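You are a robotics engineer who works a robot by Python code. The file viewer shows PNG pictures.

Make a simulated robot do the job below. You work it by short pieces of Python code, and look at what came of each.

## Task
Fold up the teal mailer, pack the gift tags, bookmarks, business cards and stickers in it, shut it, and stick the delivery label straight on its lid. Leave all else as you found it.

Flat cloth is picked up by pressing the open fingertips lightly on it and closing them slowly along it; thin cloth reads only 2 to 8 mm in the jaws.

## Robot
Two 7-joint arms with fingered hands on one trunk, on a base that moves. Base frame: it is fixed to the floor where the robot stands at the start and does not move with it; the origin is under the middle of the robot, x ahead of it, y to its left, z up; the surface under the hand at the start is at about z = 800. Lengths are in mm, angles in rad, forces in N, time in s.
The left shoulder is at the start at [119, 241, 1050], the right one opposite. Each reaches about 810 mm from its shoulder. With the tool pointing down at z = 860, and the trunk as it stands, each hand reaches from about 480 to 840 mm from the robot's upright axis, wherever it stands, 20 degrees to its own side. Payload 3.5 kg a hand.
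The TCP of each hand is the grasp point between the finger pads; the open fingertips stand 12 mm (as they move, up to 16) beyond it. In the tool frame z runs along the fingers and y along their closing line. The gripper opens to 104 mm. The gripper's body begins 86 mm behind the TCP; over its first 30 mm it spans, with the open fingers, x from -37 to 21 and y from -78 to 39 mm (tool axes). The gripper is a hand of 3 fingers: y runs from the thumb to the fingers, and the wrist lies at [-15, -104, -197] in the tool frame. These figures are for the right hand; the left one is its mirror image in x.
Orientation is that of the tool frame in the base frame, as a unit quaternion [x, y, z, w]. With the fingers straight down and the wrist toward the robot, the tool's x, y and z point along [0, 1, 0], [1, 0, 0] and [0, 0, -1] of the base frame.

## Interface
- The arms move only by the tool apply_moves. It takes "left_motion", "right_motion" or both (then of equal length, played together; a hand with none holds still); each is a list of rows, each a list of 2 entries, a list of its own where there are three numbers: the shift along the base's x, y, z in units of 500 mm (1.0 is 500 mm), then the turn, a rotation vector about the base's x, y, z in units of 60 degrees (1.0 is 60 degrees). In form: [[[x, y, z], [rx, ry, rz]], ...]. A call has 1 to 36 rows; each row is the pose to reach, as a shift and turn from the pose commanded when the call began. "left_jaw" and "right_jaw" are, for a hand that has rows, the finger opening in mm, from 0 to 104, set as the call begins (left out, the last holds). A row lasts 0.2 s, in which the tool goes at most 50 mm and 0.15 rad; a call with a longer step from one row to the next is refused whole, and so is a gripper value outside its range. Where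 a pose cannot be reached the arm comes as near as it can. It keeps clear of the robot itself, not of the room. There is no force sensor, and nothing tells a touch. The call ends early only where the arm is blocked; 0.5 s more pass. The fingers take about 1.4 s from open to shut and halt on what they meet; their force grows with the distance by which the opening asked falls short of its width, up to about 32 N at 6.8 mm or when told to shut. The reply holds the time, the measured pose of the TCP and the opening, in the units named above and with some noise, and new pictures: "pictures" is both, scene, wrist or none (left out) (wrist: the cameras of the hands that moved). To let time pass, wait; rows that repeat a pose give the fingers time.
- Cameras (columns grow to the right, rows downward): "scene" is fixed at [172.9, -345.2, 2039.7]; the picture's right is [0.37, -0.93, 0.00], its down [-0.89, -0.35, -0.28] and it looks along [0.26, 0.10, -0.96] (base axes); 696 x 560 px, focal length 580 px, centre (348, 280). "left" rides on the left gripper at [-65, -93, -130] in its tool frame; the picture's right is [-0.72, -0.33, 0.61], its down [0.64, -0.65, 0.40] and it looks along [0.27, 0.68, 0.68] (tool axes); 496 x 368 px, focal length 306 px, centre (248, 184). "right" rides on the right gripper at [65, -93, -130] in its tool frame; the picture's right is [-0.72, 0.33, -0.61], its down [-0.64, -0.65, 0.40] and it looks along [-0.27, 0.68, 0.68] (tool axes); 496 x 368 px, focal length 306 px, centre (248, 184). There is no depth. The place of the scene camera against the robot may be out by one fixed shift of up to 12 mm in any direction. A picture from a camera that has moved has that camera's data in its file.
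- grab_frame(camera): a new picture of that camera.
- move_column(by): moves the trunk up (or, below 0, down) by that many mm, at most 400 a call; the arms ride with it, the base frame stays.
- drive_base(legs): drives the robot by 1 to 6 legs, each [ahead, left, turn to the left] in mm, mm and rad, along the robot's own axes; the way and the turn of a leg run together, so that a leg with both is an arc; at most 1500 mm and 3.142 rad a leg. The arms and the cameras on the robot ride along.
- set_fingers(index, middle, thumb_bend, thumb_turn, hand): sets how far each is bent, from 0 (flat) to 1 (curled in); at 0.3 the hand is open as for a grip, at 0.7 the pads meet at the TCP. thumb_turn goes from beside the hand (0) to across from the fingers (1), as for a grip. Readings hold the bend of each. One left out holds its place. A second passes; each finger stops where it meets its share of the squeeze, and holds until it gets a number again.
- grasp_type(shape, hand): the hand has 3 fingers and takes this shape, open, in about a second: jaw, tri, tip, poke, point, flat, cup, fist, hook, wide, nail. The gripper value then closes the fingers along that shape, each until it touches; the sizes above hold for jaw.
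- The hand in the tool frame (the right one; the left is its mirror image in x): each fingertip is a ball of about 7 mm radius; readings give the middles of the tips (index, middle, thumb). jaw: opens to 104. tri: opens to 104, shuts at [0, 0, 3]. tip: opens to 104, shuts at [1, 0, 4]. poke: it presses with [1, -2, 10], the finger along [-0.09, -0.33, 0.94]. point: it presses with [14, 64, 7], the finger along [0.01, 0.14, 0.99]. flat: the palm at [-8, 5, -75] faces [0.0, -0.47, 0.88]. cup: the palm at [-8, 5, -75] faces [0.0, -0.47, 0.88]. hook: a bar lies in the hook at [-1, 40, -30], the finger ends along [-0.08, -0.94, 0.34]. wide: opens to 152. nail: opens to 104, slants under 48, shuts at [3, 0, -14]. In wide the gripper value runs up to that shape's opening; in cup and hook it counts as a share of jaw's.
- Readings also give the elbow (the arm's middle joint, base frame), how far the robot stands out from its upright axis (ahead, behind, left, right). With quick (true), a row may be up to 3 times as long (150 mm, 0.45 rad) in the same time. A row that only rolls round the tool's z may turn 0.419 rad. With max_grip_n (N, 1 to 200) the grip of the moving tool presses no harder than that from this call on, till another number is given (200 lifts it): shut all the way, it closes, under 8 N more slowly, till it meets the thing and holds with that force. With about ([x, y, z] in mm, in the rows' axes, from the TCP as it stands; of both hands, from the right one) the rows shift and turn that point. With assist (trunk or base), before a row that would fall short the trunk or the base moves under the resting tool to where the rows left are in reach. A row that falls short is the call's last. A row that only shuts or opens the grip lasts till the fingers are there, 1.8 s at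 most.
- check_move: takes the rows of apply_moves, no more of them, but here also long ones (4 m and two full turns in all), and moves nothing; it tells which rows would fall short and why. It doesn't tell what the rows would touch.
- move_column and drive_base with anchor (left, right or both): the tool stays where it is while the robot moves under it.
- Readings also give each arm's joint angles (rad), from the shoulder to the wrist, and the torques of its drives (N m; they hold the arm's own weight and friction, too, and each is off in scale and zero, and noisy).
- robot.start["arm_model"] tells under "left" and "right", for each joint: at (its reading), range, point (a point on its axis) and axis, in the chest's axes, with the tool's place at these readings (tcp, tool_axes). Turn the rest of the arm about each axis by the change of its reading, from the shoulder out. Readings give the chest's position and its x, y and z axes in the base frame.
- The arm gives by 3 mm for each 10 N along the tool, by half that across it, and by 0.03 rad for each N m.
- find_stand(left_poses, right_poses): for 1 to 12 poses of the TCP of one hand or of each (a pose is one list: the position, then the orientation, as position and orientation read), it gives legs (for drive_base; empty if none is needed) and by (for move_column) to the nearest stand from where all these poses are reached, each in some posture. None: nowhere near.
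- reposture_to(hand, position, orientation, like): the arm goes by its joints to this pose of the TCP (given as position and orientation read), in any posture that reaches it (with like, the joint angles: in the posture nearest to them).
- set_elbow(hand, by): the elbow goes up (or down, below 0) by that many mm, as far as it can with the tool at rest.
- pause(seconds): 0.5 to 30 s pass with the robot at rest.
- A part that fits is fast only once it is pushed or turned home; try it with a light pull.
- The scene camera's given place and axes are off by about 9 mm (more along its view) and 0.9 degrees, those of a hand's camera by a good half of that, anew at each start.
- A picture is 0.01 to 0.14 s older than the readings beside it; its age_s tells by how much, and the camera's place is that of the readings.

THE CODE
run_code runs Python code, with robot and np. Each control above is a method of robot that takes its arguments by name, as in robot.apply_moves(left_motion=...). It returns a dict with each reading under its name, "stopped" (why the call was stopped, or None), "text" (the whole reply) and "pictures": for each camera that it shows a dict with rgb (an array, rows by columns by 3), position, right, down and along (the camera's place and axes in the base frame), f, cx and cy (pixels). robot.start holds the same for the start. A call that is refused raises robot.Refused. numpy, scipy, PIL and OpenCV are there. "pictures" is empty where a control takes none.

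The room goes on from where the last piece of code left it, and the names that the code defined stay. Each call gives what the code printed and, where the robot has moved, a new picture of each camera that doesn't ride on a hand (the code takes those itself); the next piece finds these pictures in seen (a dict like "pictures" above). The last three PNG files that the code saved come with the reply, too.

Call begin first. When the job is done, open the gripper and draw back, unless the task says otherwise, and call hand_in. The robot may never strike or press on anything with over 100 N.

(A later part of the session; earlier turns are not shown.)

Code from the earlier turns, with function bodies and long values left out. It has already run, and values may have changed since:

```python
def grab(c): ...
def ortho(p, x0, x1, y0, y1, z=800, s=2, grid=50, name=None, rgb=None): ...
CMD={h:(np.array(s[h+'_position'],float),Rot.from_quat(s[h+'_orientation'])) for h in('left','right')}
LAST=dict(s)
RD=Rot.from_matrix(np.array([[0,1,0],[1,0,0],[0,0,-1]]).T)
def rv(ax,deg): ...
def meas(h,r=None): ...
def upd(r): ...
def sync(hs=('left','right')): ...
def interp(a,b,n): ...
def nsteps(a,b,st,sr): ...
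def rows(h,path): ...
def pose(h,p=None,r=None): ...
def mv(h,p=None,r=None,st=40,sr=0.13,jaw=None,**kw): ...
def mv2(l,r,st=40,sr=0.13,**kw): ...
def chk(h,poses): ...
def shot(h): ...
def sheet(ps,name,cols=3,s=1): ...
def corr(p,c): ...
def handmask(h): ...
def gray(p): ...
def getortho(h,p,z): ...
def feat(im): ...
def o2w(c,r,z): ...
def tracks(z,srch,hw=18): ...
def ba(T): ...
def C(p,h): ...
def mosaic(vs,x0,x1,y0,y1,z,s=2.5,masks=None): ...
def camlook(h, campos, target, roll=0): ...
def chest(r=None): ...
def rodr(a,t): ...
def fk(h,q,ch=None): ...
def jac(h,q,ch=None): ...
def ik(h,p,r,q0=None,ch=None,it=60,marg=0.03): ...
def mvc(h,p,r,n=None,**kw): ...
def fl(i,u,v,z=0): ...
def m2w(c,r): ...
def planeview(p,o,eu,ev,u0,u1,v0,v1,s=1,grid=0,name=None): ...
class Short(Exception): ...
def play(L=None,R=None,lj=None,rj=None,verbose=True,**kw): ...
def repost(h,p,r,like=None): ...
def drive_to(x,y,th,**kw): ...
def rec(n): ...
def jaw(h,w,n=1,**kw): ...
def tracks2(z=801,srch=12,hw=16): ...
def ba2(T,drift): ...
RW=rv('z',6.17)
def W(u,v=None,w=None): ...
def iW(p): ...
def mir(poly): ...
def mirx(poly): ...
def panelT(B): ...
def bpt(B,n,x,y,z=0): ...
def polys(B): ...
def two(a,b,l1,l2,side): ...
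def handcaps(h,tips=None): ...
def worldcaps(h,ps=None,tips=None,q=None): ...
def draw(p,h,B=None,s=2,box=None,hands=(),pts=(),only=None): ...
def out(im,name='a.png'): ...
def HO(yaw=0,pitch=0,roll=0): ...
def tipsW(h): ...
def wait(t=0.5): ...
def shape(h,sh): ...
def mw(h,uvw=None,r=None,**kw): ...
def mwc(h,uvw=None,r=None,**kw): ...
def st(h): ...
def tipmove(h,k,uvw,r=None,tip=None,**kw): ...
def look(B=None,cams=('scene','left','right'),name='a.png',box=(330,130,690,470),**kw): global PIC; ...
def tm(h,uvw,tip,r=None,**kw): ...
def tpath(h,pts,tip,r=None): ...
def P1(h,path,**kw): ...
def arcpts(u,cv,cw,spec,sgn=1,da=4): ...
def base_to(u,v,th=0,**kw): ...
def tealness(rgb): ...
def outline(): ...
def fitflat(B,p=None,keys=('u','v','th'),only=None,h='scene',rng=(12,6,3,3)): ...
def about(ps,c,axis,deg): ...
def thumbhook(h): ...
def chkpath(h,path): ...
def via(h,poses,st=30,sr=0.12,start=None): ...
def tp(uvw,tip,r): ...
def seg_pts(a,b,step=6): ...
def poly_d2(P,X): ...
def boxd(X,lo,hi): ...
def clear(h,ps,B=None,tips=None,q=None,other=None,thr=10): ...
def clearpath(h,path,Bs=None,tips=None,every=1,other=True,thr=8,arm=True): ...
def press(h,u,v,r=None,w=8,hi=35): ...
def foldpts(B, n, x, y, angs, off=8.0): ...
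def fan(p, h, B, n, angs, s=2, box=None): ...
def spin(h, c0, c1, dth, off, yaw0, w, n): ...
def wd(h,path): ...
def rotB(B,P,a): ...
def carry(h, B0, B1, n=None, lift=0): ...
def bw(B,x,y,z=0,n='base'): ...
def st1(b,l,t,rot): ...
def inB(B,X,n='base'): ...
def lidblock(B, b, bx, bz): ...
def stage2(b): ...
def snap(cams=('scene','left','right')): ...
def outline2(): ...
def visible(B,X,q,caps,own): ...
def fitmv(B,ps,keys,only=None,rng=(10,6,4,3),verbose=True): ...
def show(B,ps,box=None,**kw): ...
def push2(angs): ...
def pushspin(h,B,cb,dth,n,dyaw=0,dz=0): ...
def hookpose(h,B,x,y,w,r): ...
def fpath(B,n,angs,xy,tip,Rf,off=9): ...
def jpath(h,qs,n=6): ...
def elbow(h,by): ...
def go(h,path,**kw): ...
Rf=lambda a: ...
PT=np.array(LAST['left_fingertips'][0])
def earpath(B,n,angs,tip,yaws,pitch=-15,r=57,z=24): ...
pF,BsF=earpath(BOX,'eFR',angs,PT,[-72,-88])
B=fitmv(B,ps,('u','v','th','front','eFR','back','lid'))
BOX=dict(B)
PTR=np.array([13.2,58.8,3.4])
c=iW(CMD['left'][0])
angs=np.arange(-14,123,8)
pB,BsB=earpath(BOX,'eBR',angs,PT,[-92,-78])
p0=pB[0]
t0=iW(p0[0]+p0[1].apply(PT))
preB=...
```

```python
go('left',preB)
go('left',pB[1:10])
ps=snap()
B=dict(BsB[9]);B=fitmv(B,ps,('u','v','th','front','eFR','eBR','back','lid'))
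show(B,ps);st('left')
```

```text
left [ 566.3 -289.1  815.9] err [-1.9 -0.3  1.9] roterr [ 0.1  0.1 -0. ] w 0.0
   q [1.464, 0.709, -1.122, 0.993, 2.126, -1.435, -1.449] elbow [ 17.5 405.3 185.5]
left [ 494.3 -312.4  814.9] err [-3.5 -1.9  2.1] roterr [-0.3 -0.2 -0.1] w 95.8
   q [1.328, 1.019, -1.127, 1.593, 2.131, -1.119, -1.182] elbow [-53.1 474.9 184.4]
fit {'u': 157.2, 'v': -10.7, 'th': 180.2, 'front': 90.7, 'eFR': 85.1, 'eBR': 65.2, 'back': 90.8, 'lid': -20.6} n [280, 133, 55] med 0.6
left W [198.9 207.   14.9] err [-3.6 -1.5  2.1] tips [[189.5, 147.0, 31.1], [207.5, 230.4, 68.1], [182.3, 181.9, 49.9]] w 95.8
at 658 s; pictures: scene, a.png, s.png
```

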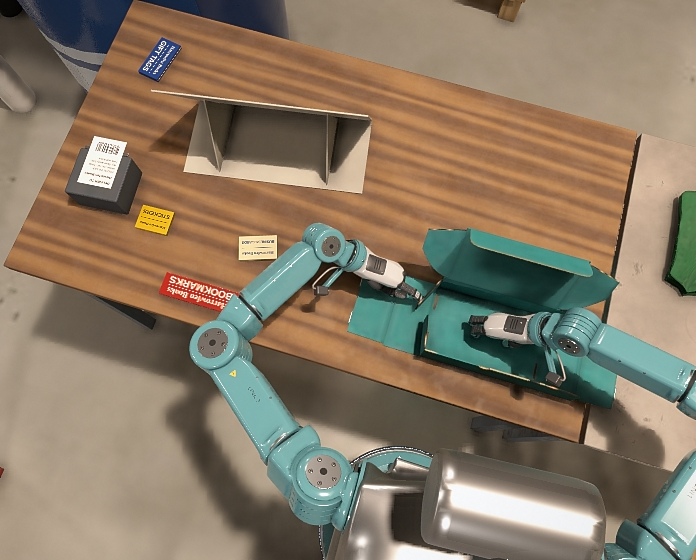

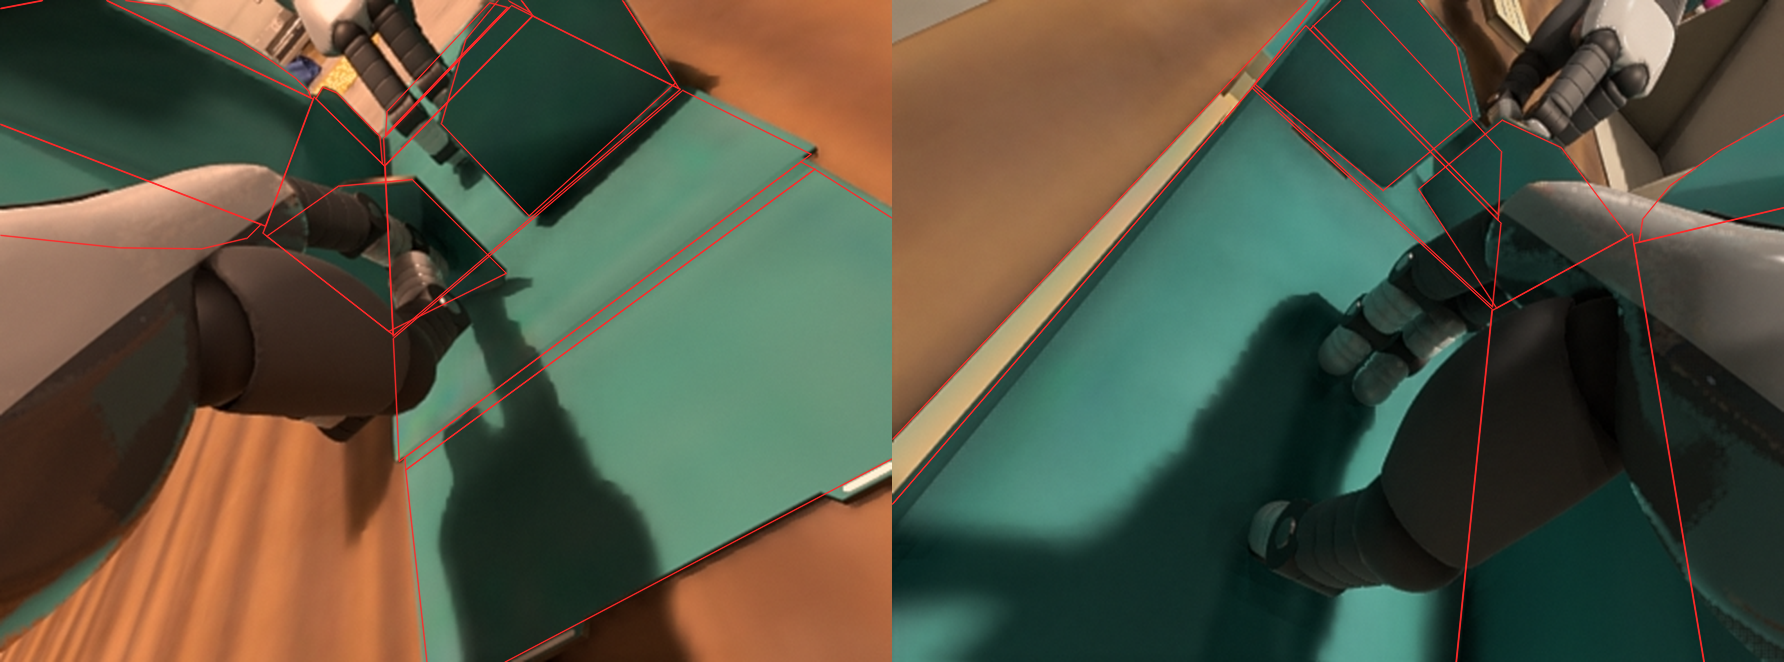

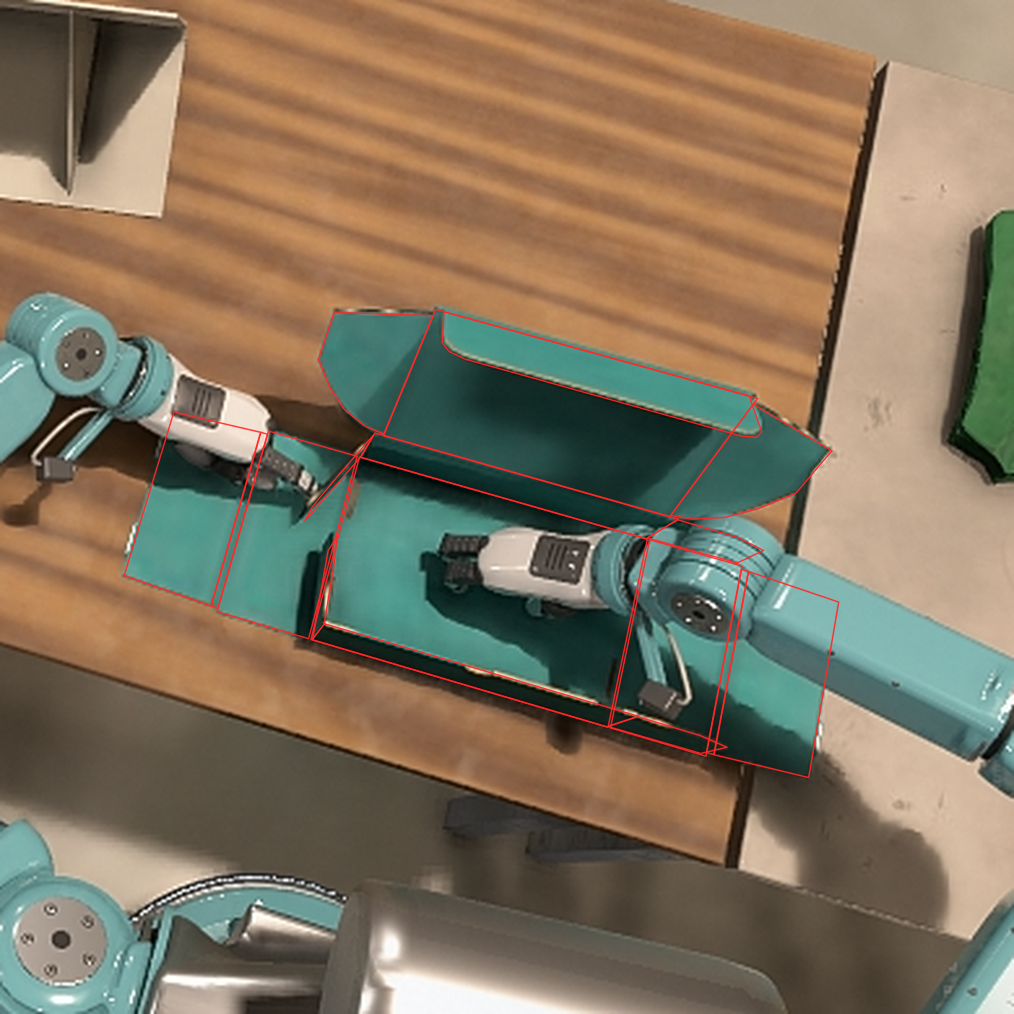

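```python
go('left',pB[10:])
ps=snap()
B=dict(B);B['eBR']=122;B=fitmv(B,ps,('u','v','th','front','eFR','eBR','back','lid'))
sheet([draw(p,p['cam'],B,1.8) for p in ps[1:]],'b.png',2)
go('left',pB[8:-1][::-1])
ps=snap()
B=dict(B);B['eBR']=86;B=fitmv(B,ps,('u','v','th','front','eFR','eBR','back','lid'))
show(B,ps);st('left')
```

```text
left [ 486.2 -372.1  812.4] err [-1.5 -0.4 -0.2] roterr [-0.1 -0.1 -0. ] w 95.8
   q [1.342, 1.014, -1.213, 1.82, 1.946, -0.867, -0.86] elbow [-51.5 470.5 183.6]
fit {'u': 156.8, 'v': -11.3, 'th': 180.2, 'front': 90.2, 'eFR': 82.7, 'eBR': 113.2, 'back': 90.5, 'lid': -20.1} n [252, 64, 43] med 0.58
left [ 502.3 -304.4  813.3] err [-1.4 -0.1  0.4] roterr [-0.3 -0.1  0.1] w 95.8
   q [1.358, 1.002, -1.155, 1.529, 2.161, -1.147, -1.23] elbow [-45.5 468.1 188.5]
fit {'u': 156.8, 'v': -10.5, 'th': 180.2, 'front': 89.9, 'eFR': 86.1, 'eBR': 84.2, 'back': 91.4, 'lid': -21.4} n [285, 123, 62] med 0.54
left W [207.7 214.1  13.3] err [-1.4  0.   0.4] tips [[197.1, 153.3, 29.2], [216.6, 237.4, 66.5], [190.9, 189.1, 48.3]] w 95.8
at 662 s; pictures: scene, b.png, a.png, s.png
```

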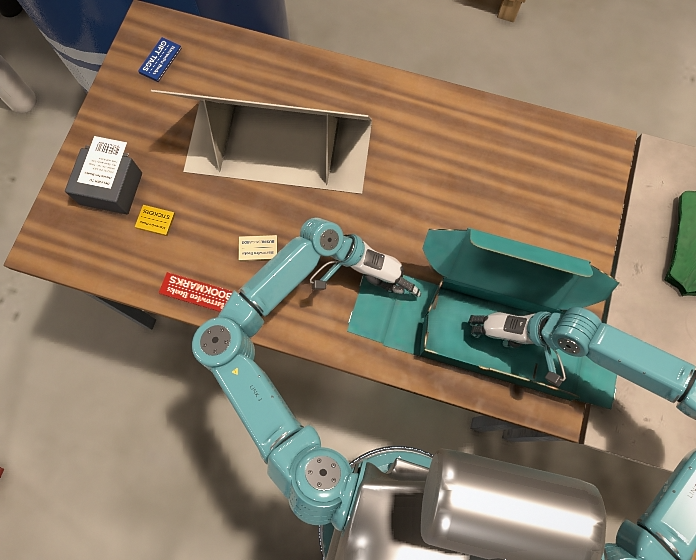

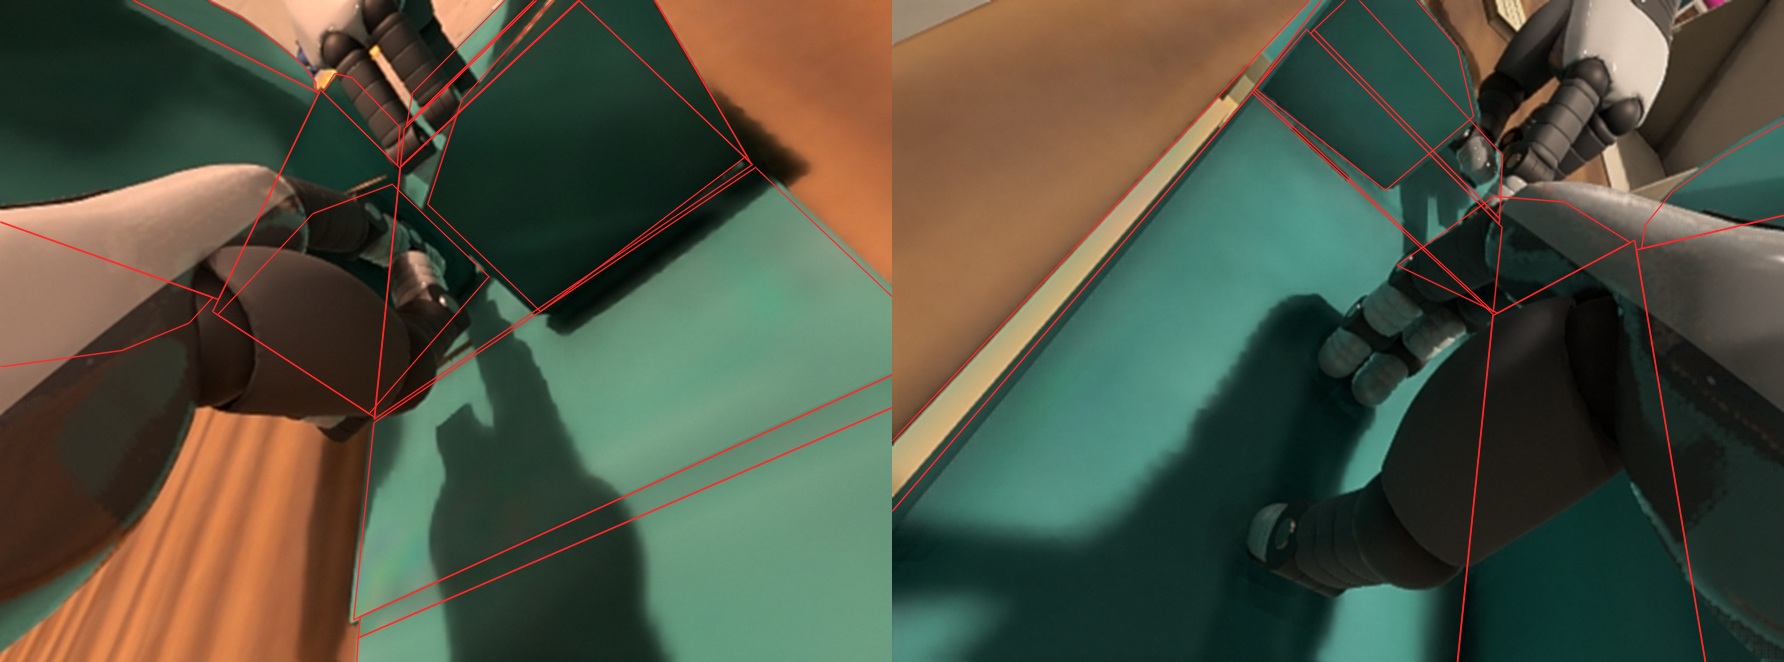

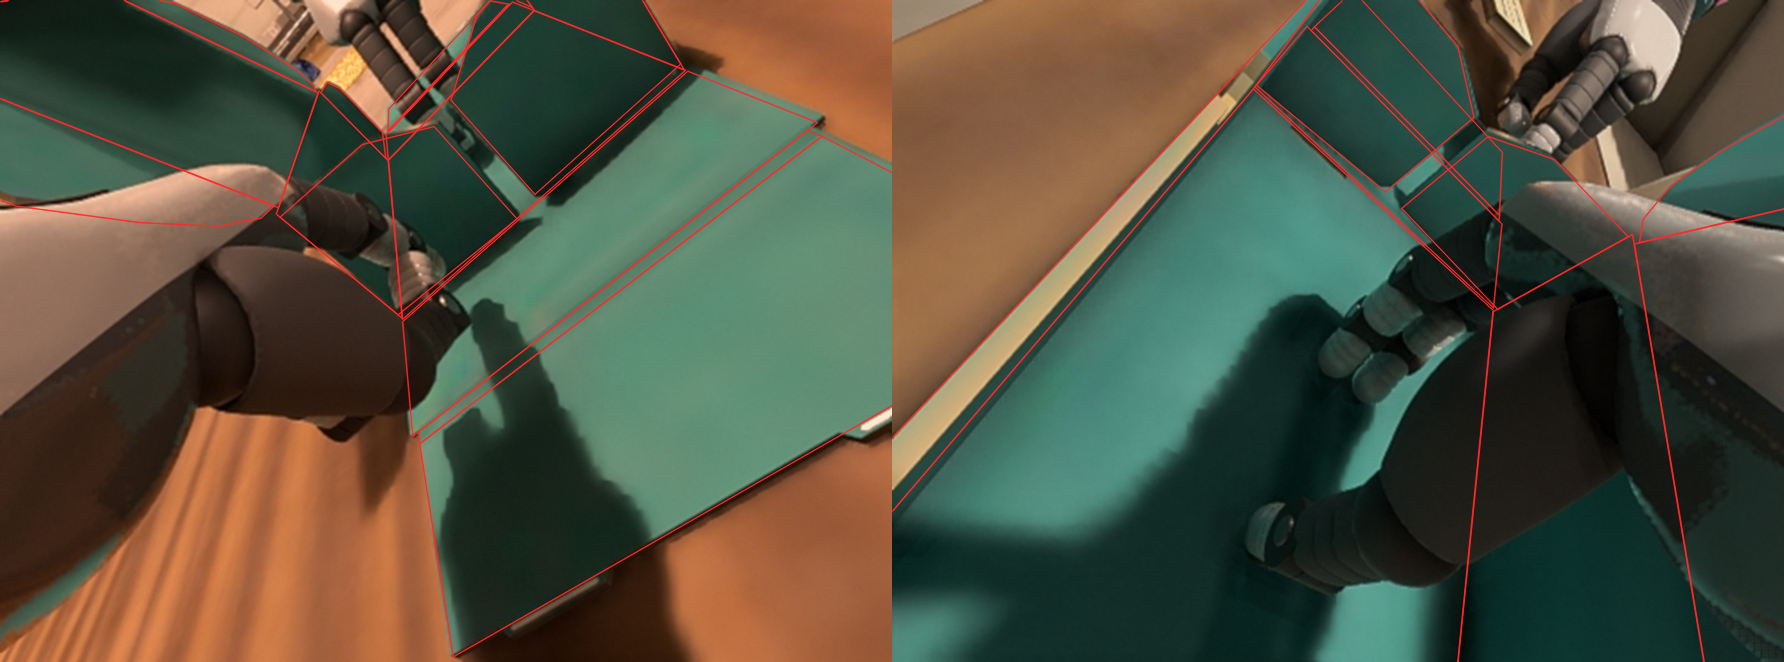

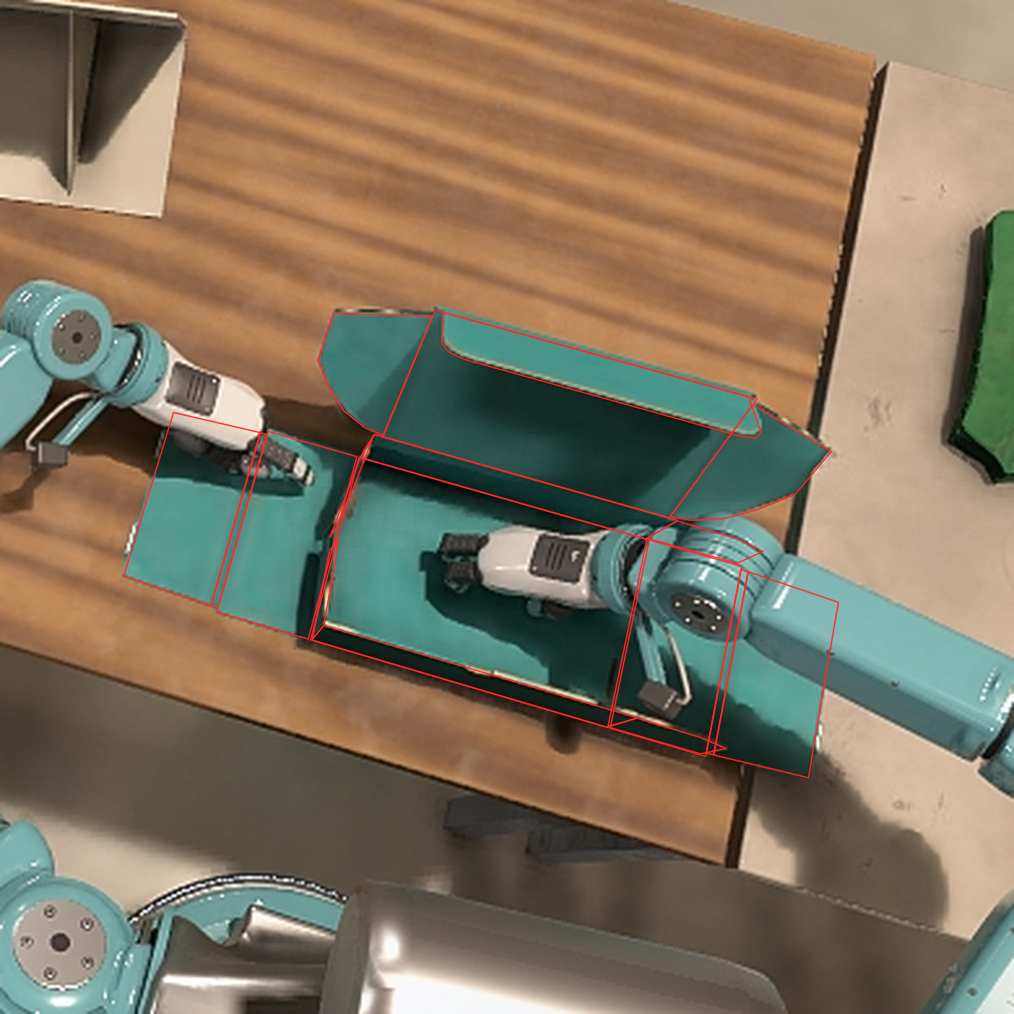

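```python
BOX=dict(B)
pr=via('right',[(W(157,-25,40),HO(85,0)),(W(157,-40,125),HO(85,0)),(W(150,-200,130),HO(85,-8)),(W(140,-270,110),HO(85,-15))])
clearpath('right',pr[1:],BOX);print(wd('right',pr))
go('right',pr)
pl=via('left',[(W(170,235,60),HO(-85,-12)),(W(157,230,125),HO(-85,-5))])
clearpath('left',pl,BOX);go('left',pl)
shape('left','jaw');jaw('left',50);shape('right','point')
pl=via('left',[(W(157,20,125),HO(-85,0)),(W(157,5,40),HO(-85,0))])
clearpath('left',pl,BOX);print(wd('left',pl),chkpath('left',pl));print(LAST['right_fingertips'])
```

```text
right clear: {}
(377, 399)
right [ 485.4 -791.2  912. ] err [-1.6  1.8  2. ] roterr [ 0.1  0.1 -0. ] w 49.8
   q [1.888, 1.328, -1.588, 1.854, 2.393, -1.121, -1.141] elbow [-116.6 -539.   265.1]
left clear: {}
left [ 449.7 -293.8  925.1] err [-0.5  0.3  0.1] roterr [0.  0.2 0.2] w 95.8
   q [1.581, 1.14, -1.077, 1.831, 2.061, -1.335, -0.806] elbow [-68.9 493.6 235.6]
left clear: {}
(383, 399) True
[[13.9, 66.0, -1.7], [-9.0, -7.3, -54.7], [17.4, 34.1, -26.2]]
at 671 s; pictures: scene
```

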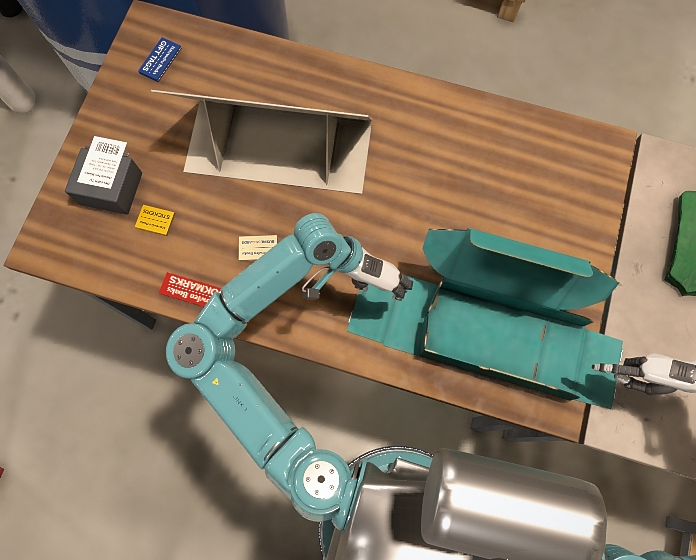

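```python
go('left',pl);press('left',157,5,HO(-85,0),w=7)
print(LAST['right_fingertips'])
PTR=np.array(LAST['right_fingertips'][0])
angs=np.arange(-14,123,8)
pB,BsB=earpath(BOX,'eBL',angs,PTR,[92,78])
p0=pB[0];t0=iW(p0[0]+p0[1].apply(PTR));print(t0)
preB=via('right',[tp([t0[0]-30,t0[1]-75,100],PTR,p0[1]),tp([t0[0],t0[1]-50,t0[2]+15],PTR,p0[1]),tp([t0[0],t0[1]-25,t0[2]],PTR,p0[1]),p0])
clearpath('right',preB,BOX);clearpath('right',pB,BsB);print(wd('right',preB+pB),chkpath('right',preB+pB))
ps=snap();B=fitmv(BOX,ps,('u','v','th','front','eFR','eBR','eFL','eBL','back','lid'));show(B,ps)
```

```text
left [ 472.8 -515.9  838.4] err [-1.6  1.9 -1.6] roterr [-0.2 -0.   0.2] w 49.7
   q [1.623, 0.564, -1.377, 1.855, 1.564, -1.061, -0.248] elbow [ 49.4 367.8 208.3]
left W [155.6   3.9  13.9] err [-1.4 -1.1  6.9] tips [[152.3, -28.2, 10.3], [168.3, -26.4, 10.6], [152.1, 37.8, 11.0]] w 49.4
[[13.5, 62.0, -0.6], [-9.6, -7.0, -57.8], [18.7, 31.0, -26.8]]
[ 260.5 -186.3   25.9]
right clear: {}
right clear: {'f0-eBL': (-0.1, 0), 'f0tip-eBL': (0.7, 1)}
(404, 553) True
fit {'u': 157.0, 'v': -11.5, 'th': 180.3, 'front': 89.3, 'eFR': 94.1, 'eBR': 84.2, 'eFL': 0.7, 'eBL': 2.0, 'back': 90.7, 'lid': -20.4} n [266, 57, 197] med 0.57
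at 677 s; pictures: scene, a.png, s.png
```

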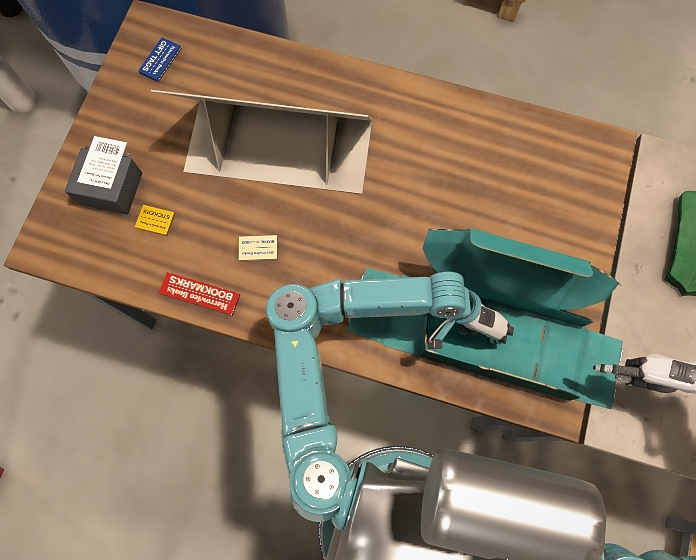

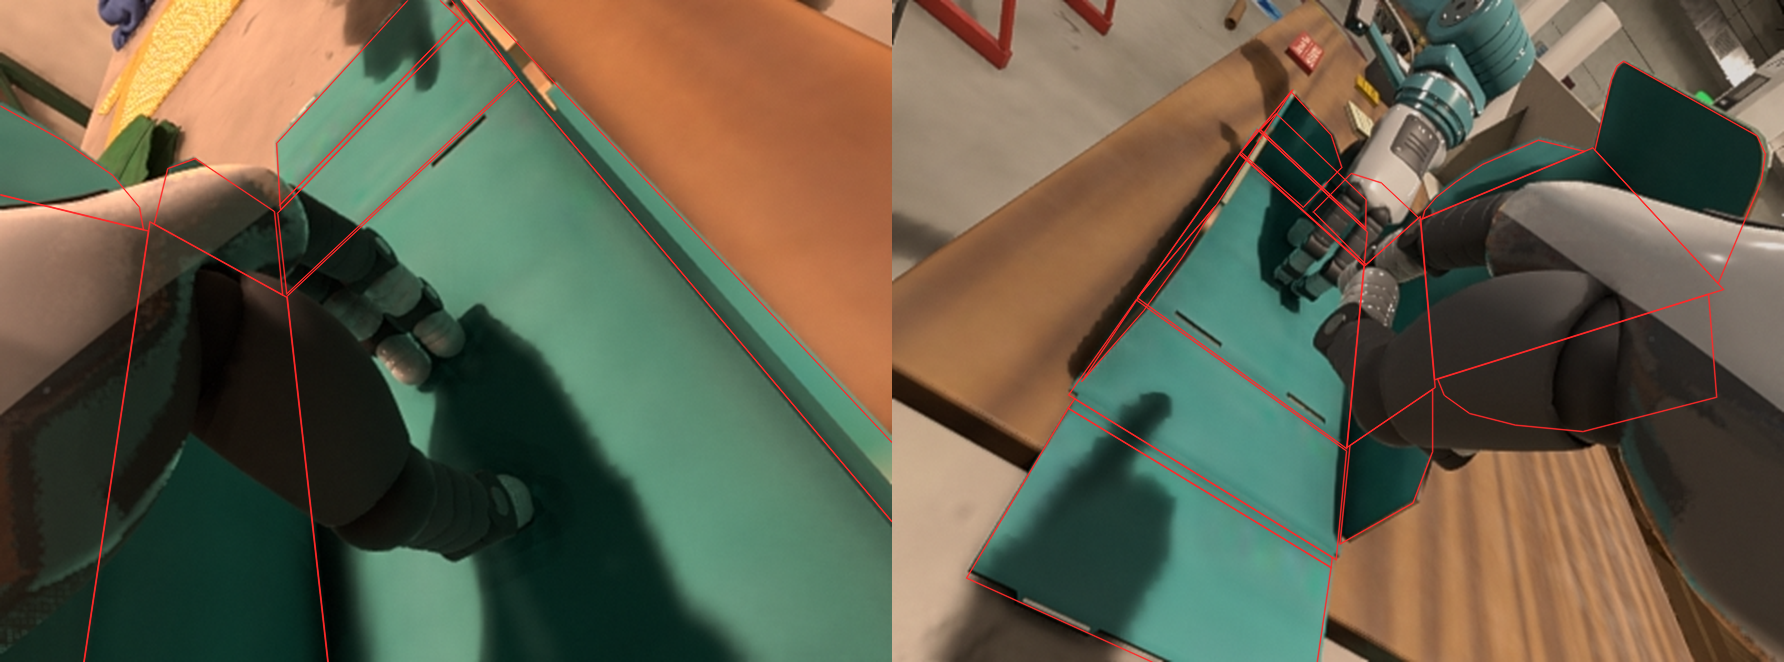

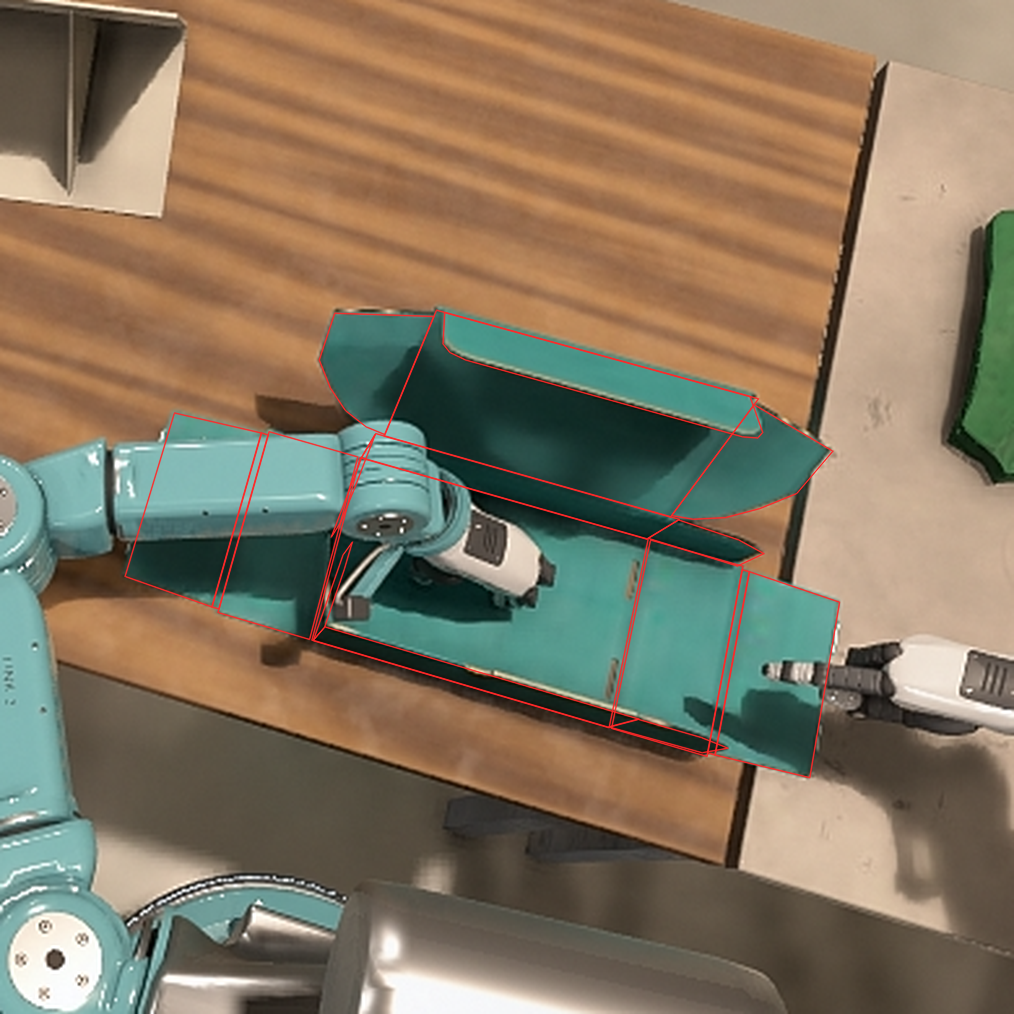

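```python
go('right',preB)
go('right',pB[1:10])
ps=snap()
B=dict(BsB[9]);B=fitmv(B,ps,('u','v','th','front','eBL','back','lid'))
assert abs(B['u']-157)<4 and abs(B['eBL']-62)<10
go('right',pB[10:])
ps=snap()
B=dict(B);B['eBL']=122;B=fitmv(B,ps,('u','v','th','front','eBL','back','lid'))
sheet([draw(p,p['cam'],B,1.8) for p in ps[1:]],'b.png',2)
go('right',pB[8:-1][::-1])
ps=snap()
B=dict(B);B['eBL']=86;B=fitmv(B,ps,('u','v','th','front','eBL','back','lid'))
show(B,ps);st('right')
```

```text
right [ 618.8 -753.4  813.1] err [-1.1  0.5  3.8] roterr [-0.1 -0.2 -0.1] w 96.1
   q [1.688, 0.752, -1.585, 1.004, 2.461, -1.3, -1.566] elbow [  22.  -433.5  220.6]
right [ 546.1 -750.9  807.6] err [-0.1 -2.8 -0.5] roterr [-0.1 -0.1  0.1] w 96.1
   q [1.672, 1.045, -1.627, 1.56, 2.389, -0.983, -1.353] elbow [ -41.2 -497.5  227.5]
fit {'u': 156.5, 'v': -11.5, 'th': 180.3, 'front': 90.6, 'eBL': 60.8, 'back': 90.9, 'lid': -20.8} n [259, 73, 90] med 0.56
right [ 522.9 -690.1  807.1] err [ 0.1  0.5 -0.8] roterr [ 0.3 -0.2  0. ] w 0.0
   q [1.717, 1.035, -1.712, 1.801, 2.227, -0.684, -1.044] elbow [ -38.2 -497.7  237. ]
fit {'u': 156.3, 'v': -11.6, 'th': 180.1, 'front': 90.0, 'eBL': 124.2, 'back': 89.6, 'lid': -19.1} n [258, 58, 35] med 0.56
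right [ 553.  -752.4  808.4] err [-0.4  0.5  0.2] roterr [ 0.1 -0.1  0.1] w 96.2
   q [1.674, 1.025, -1.623, 1.51, 2.409, -1.019, -1.384] elbow [ -39.  -493.8  230.1]
fit {'u': 156.7, 'v': -11.3, 'th': 180.1, 'front': 89.8, 'eBL': 83.1, 'back': 90.4, 'lid': -20.2} n [263, 72, 102] med 0.57
right W [ 210.  -236.7    8.4] err [-0.3  0.6  0.2] tips [[200.2, -175.5, 24.9], [218.3, -259.0, 62.4], [192.5, -212.8, 42.3]] w 96.2
at 687 s; pictures: scene, b.png, a.png, s.png
```

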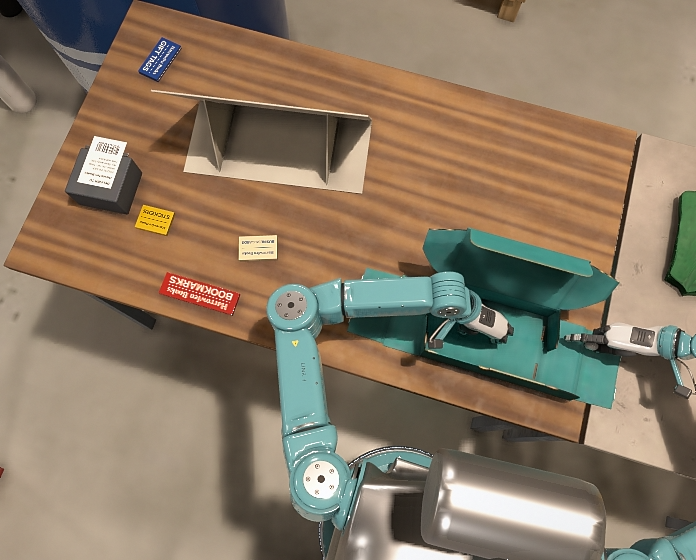

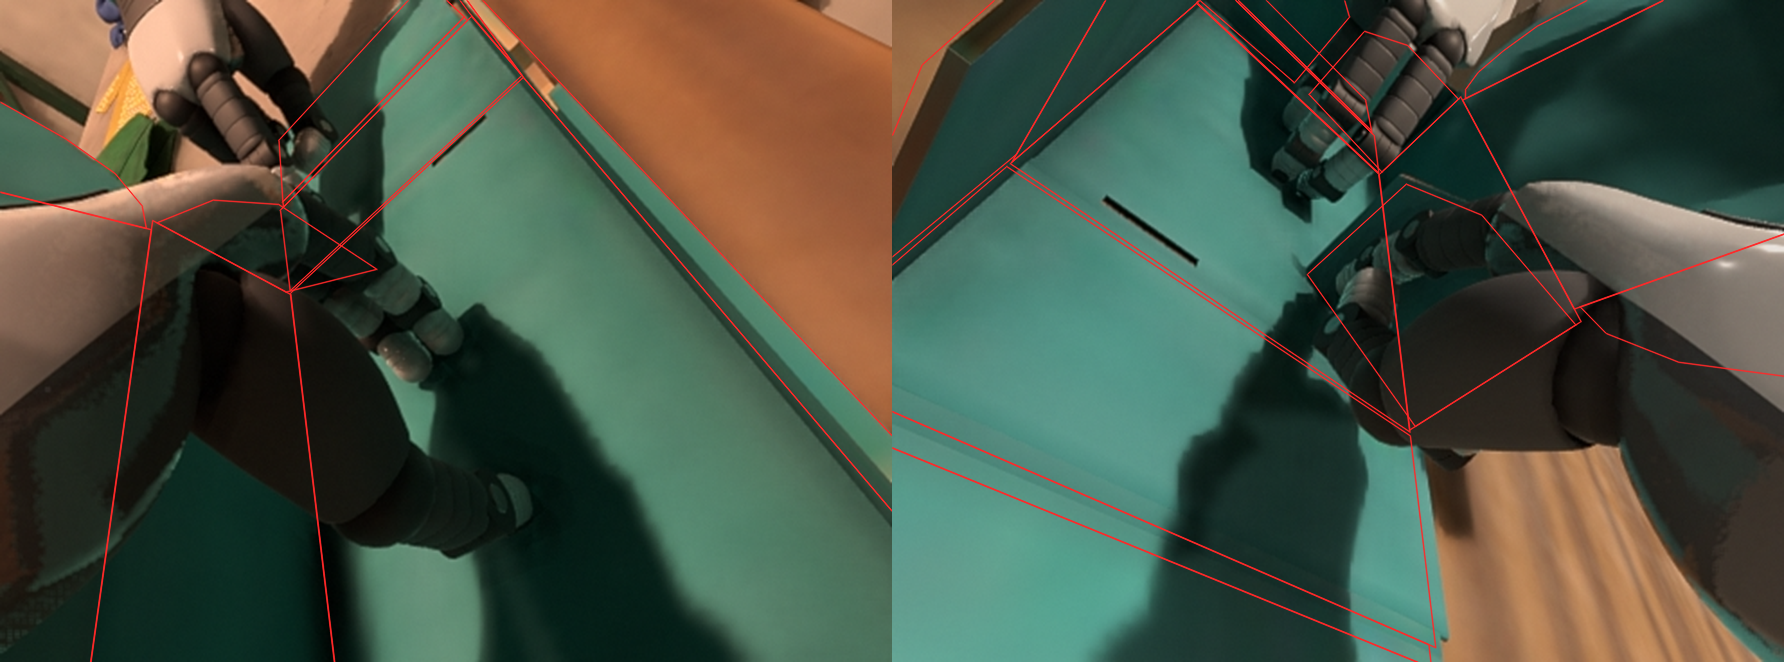

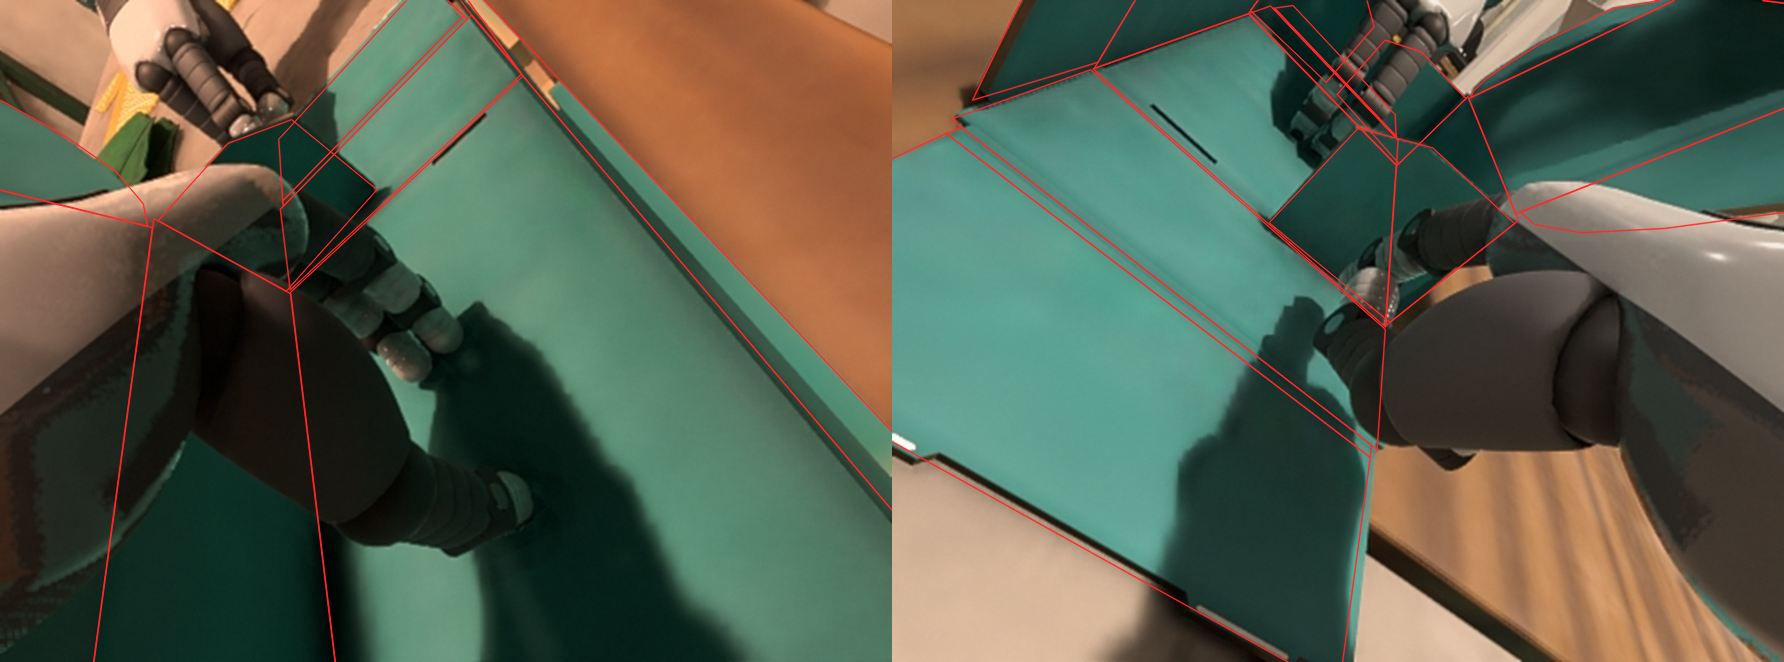

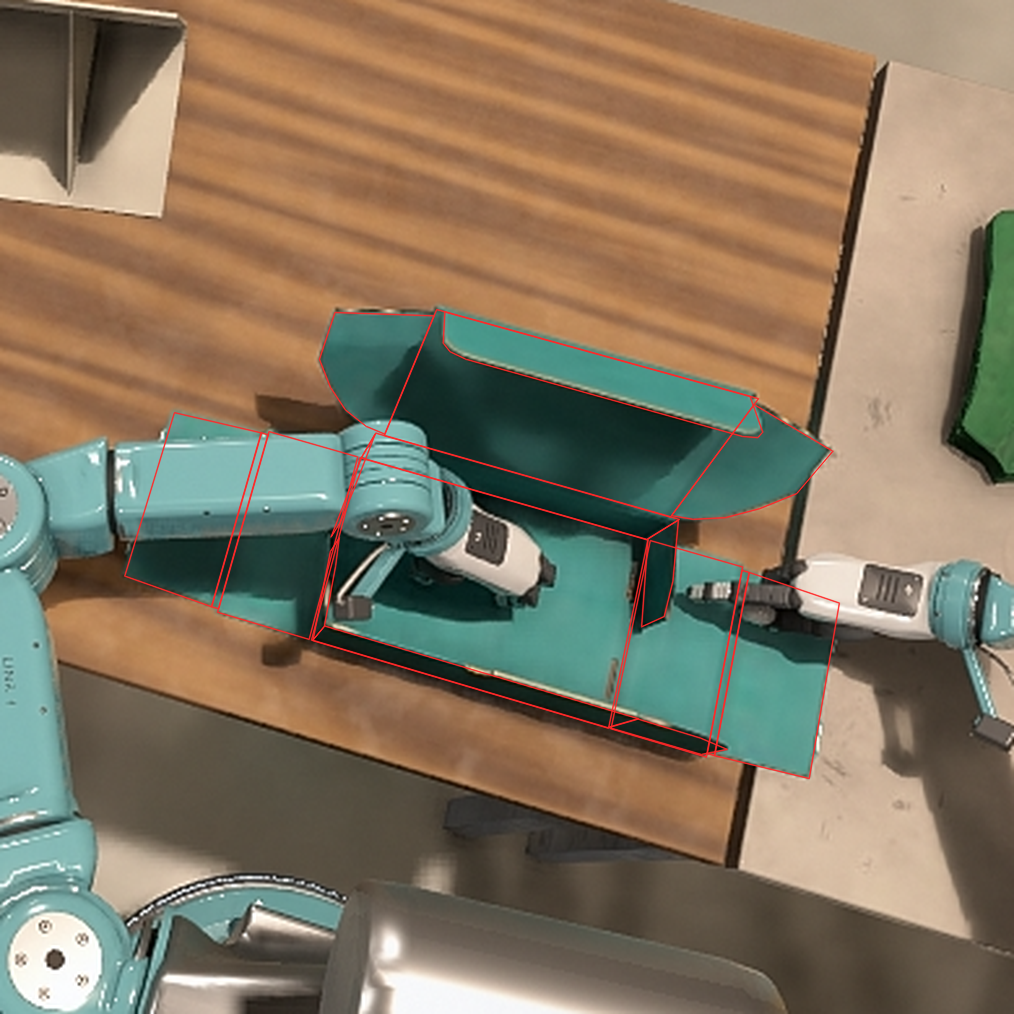

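```python
BOX=dict(B)
pF,BsF=earpath(BOX,'eFL',angs,PTR,[72,88])
p0=pF[0];t0=iW(p0[0]+p0[1].apply(PTR));print(t0)
preF=via('right',[tp([190,-245,40],PTR,HO(82,-15)),tp([t0[0],t0[1]-75,45],PTR,p0[1]),tp([t0[0],t0[1]-30,t0[2]],PTR,p0[1]),p0])
clearpath('right',preF,BOX);clearpath('right',pF,BsF);print(wd('right',preF+pF),chkpath('right',preF+pF))
```

```text
[  53.5 -187.7   25.4]
right clear: {}
right clear: {'f0-eFL': (-2.0, 0), 'f0tip-eFL': (-0.8, 0)}
(288, 460) True
at 687 s; pictures: scene
```

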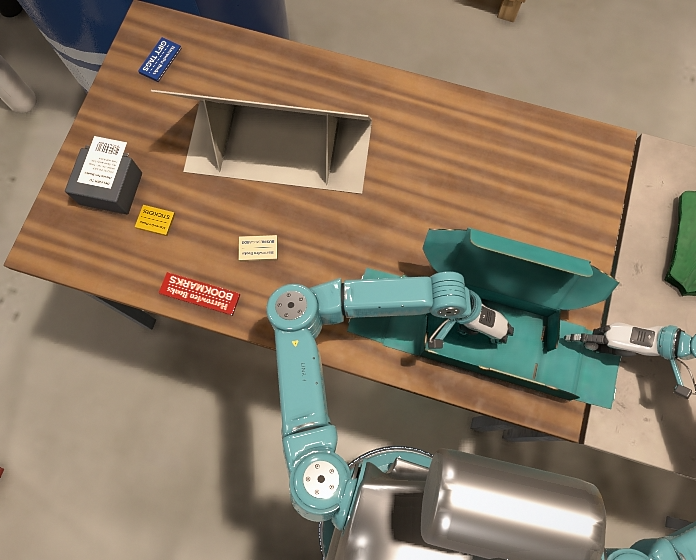

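```python
go('right',preF)
go('right',pF[1:10])
ps=snap()
B=dict(BsF[9]);B=fitmv(B,ps,('u','v','th','front','eFL','back','lid'))
assert abs(B['u']-157)<4 and abs(B['eFL']-62)<10
go('right',pF[10:])
ps=snap()
B=dict(B);B['eFL']=122;B=fitmv(B,ps,('u','v','th','front','eFL','back','lid'))
sheet([draw(p,p['cam'],B,1.8) for p in ps[1:]],'b.png',2)
go('right',pF[8:-1][::-1])
ps=snap()
B=dict(B);B['eFL']=86;B=fitmv(B,ps,('u','v','th','front','eFL','eBL','back','lid'))
show(B,ps);st('right')
```

```text
right [ 391.8 -782.7  806.8] err [-1.5 -1.  -2. ] roterr [-0.2  0.2  0.1] w 96.2
   q [1.475, 1.62, -1.576, 2.313, 2.105, -0.606, -1.03] elbow [-204.4 -554.8  258.4]
right [ 464.9 -756.6  809.3] err [-0.   2.   0.3] roterr [0.2 0.1 0.3] w 0.0
   q [1.574, 1.321, -1.58, 1.993, 2.222, -0.766, -1.133] elbow [-116.3 -536.4  232.4]
fit {'u': 157.5, 'v': -12.0, 'th': 180.2, 'front': 90.0, 'eFL': 59.2, 'back': 91.1, 'lid': -20.9} n [261, 61, 115] med 0.6
right [ 475.4 -695.6  809. ] err [-0.6  0.2 -0.1] roterr [ 0.2 -0.2 -0.1] w 96.0
   q [1.655, 1.112, -1.637, 1.927, 2.208, -0.771, -1.1] elbow [ -56.8 -509.8  227. ]
fit {'u': 157.4, 'v': -11.4, 'th': 180.2, 'front': 92.9, 'eFL': 125.5, 'back': 91.2, 'lid': -21.1} n [257, 55, 115] med 0.63
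right [ 456.2 -764.5  808.5] err [-2.7  0.5 -0.5] roterr [-0.2 -0.3  0.2] w 96.0
   q [1.6, 1.368, -1.607, 2.04, 2.211, -0.747, -1.121] elbow [-129.4 -544.4  236.3]
fit {'u': 157.9, 'v': -11.5, 'th': 180.2, 'front': 90.4, 'eFL': 84.8, 'eBL': 82.0, 'back': 91.3, 'lid': -21.0} n [260, 60, 118] med 0.6
right W [ 112.4 -238.4    8.5] err [-2.6  0.8 -0.5] tips [[111.4, -176.9, 24.4], [117.2, -261.4, 62.6], [98.5, -212.0, 42.2]] w 96.0
at 696 s; pictures: scene, b.png, a.png, s.png
```

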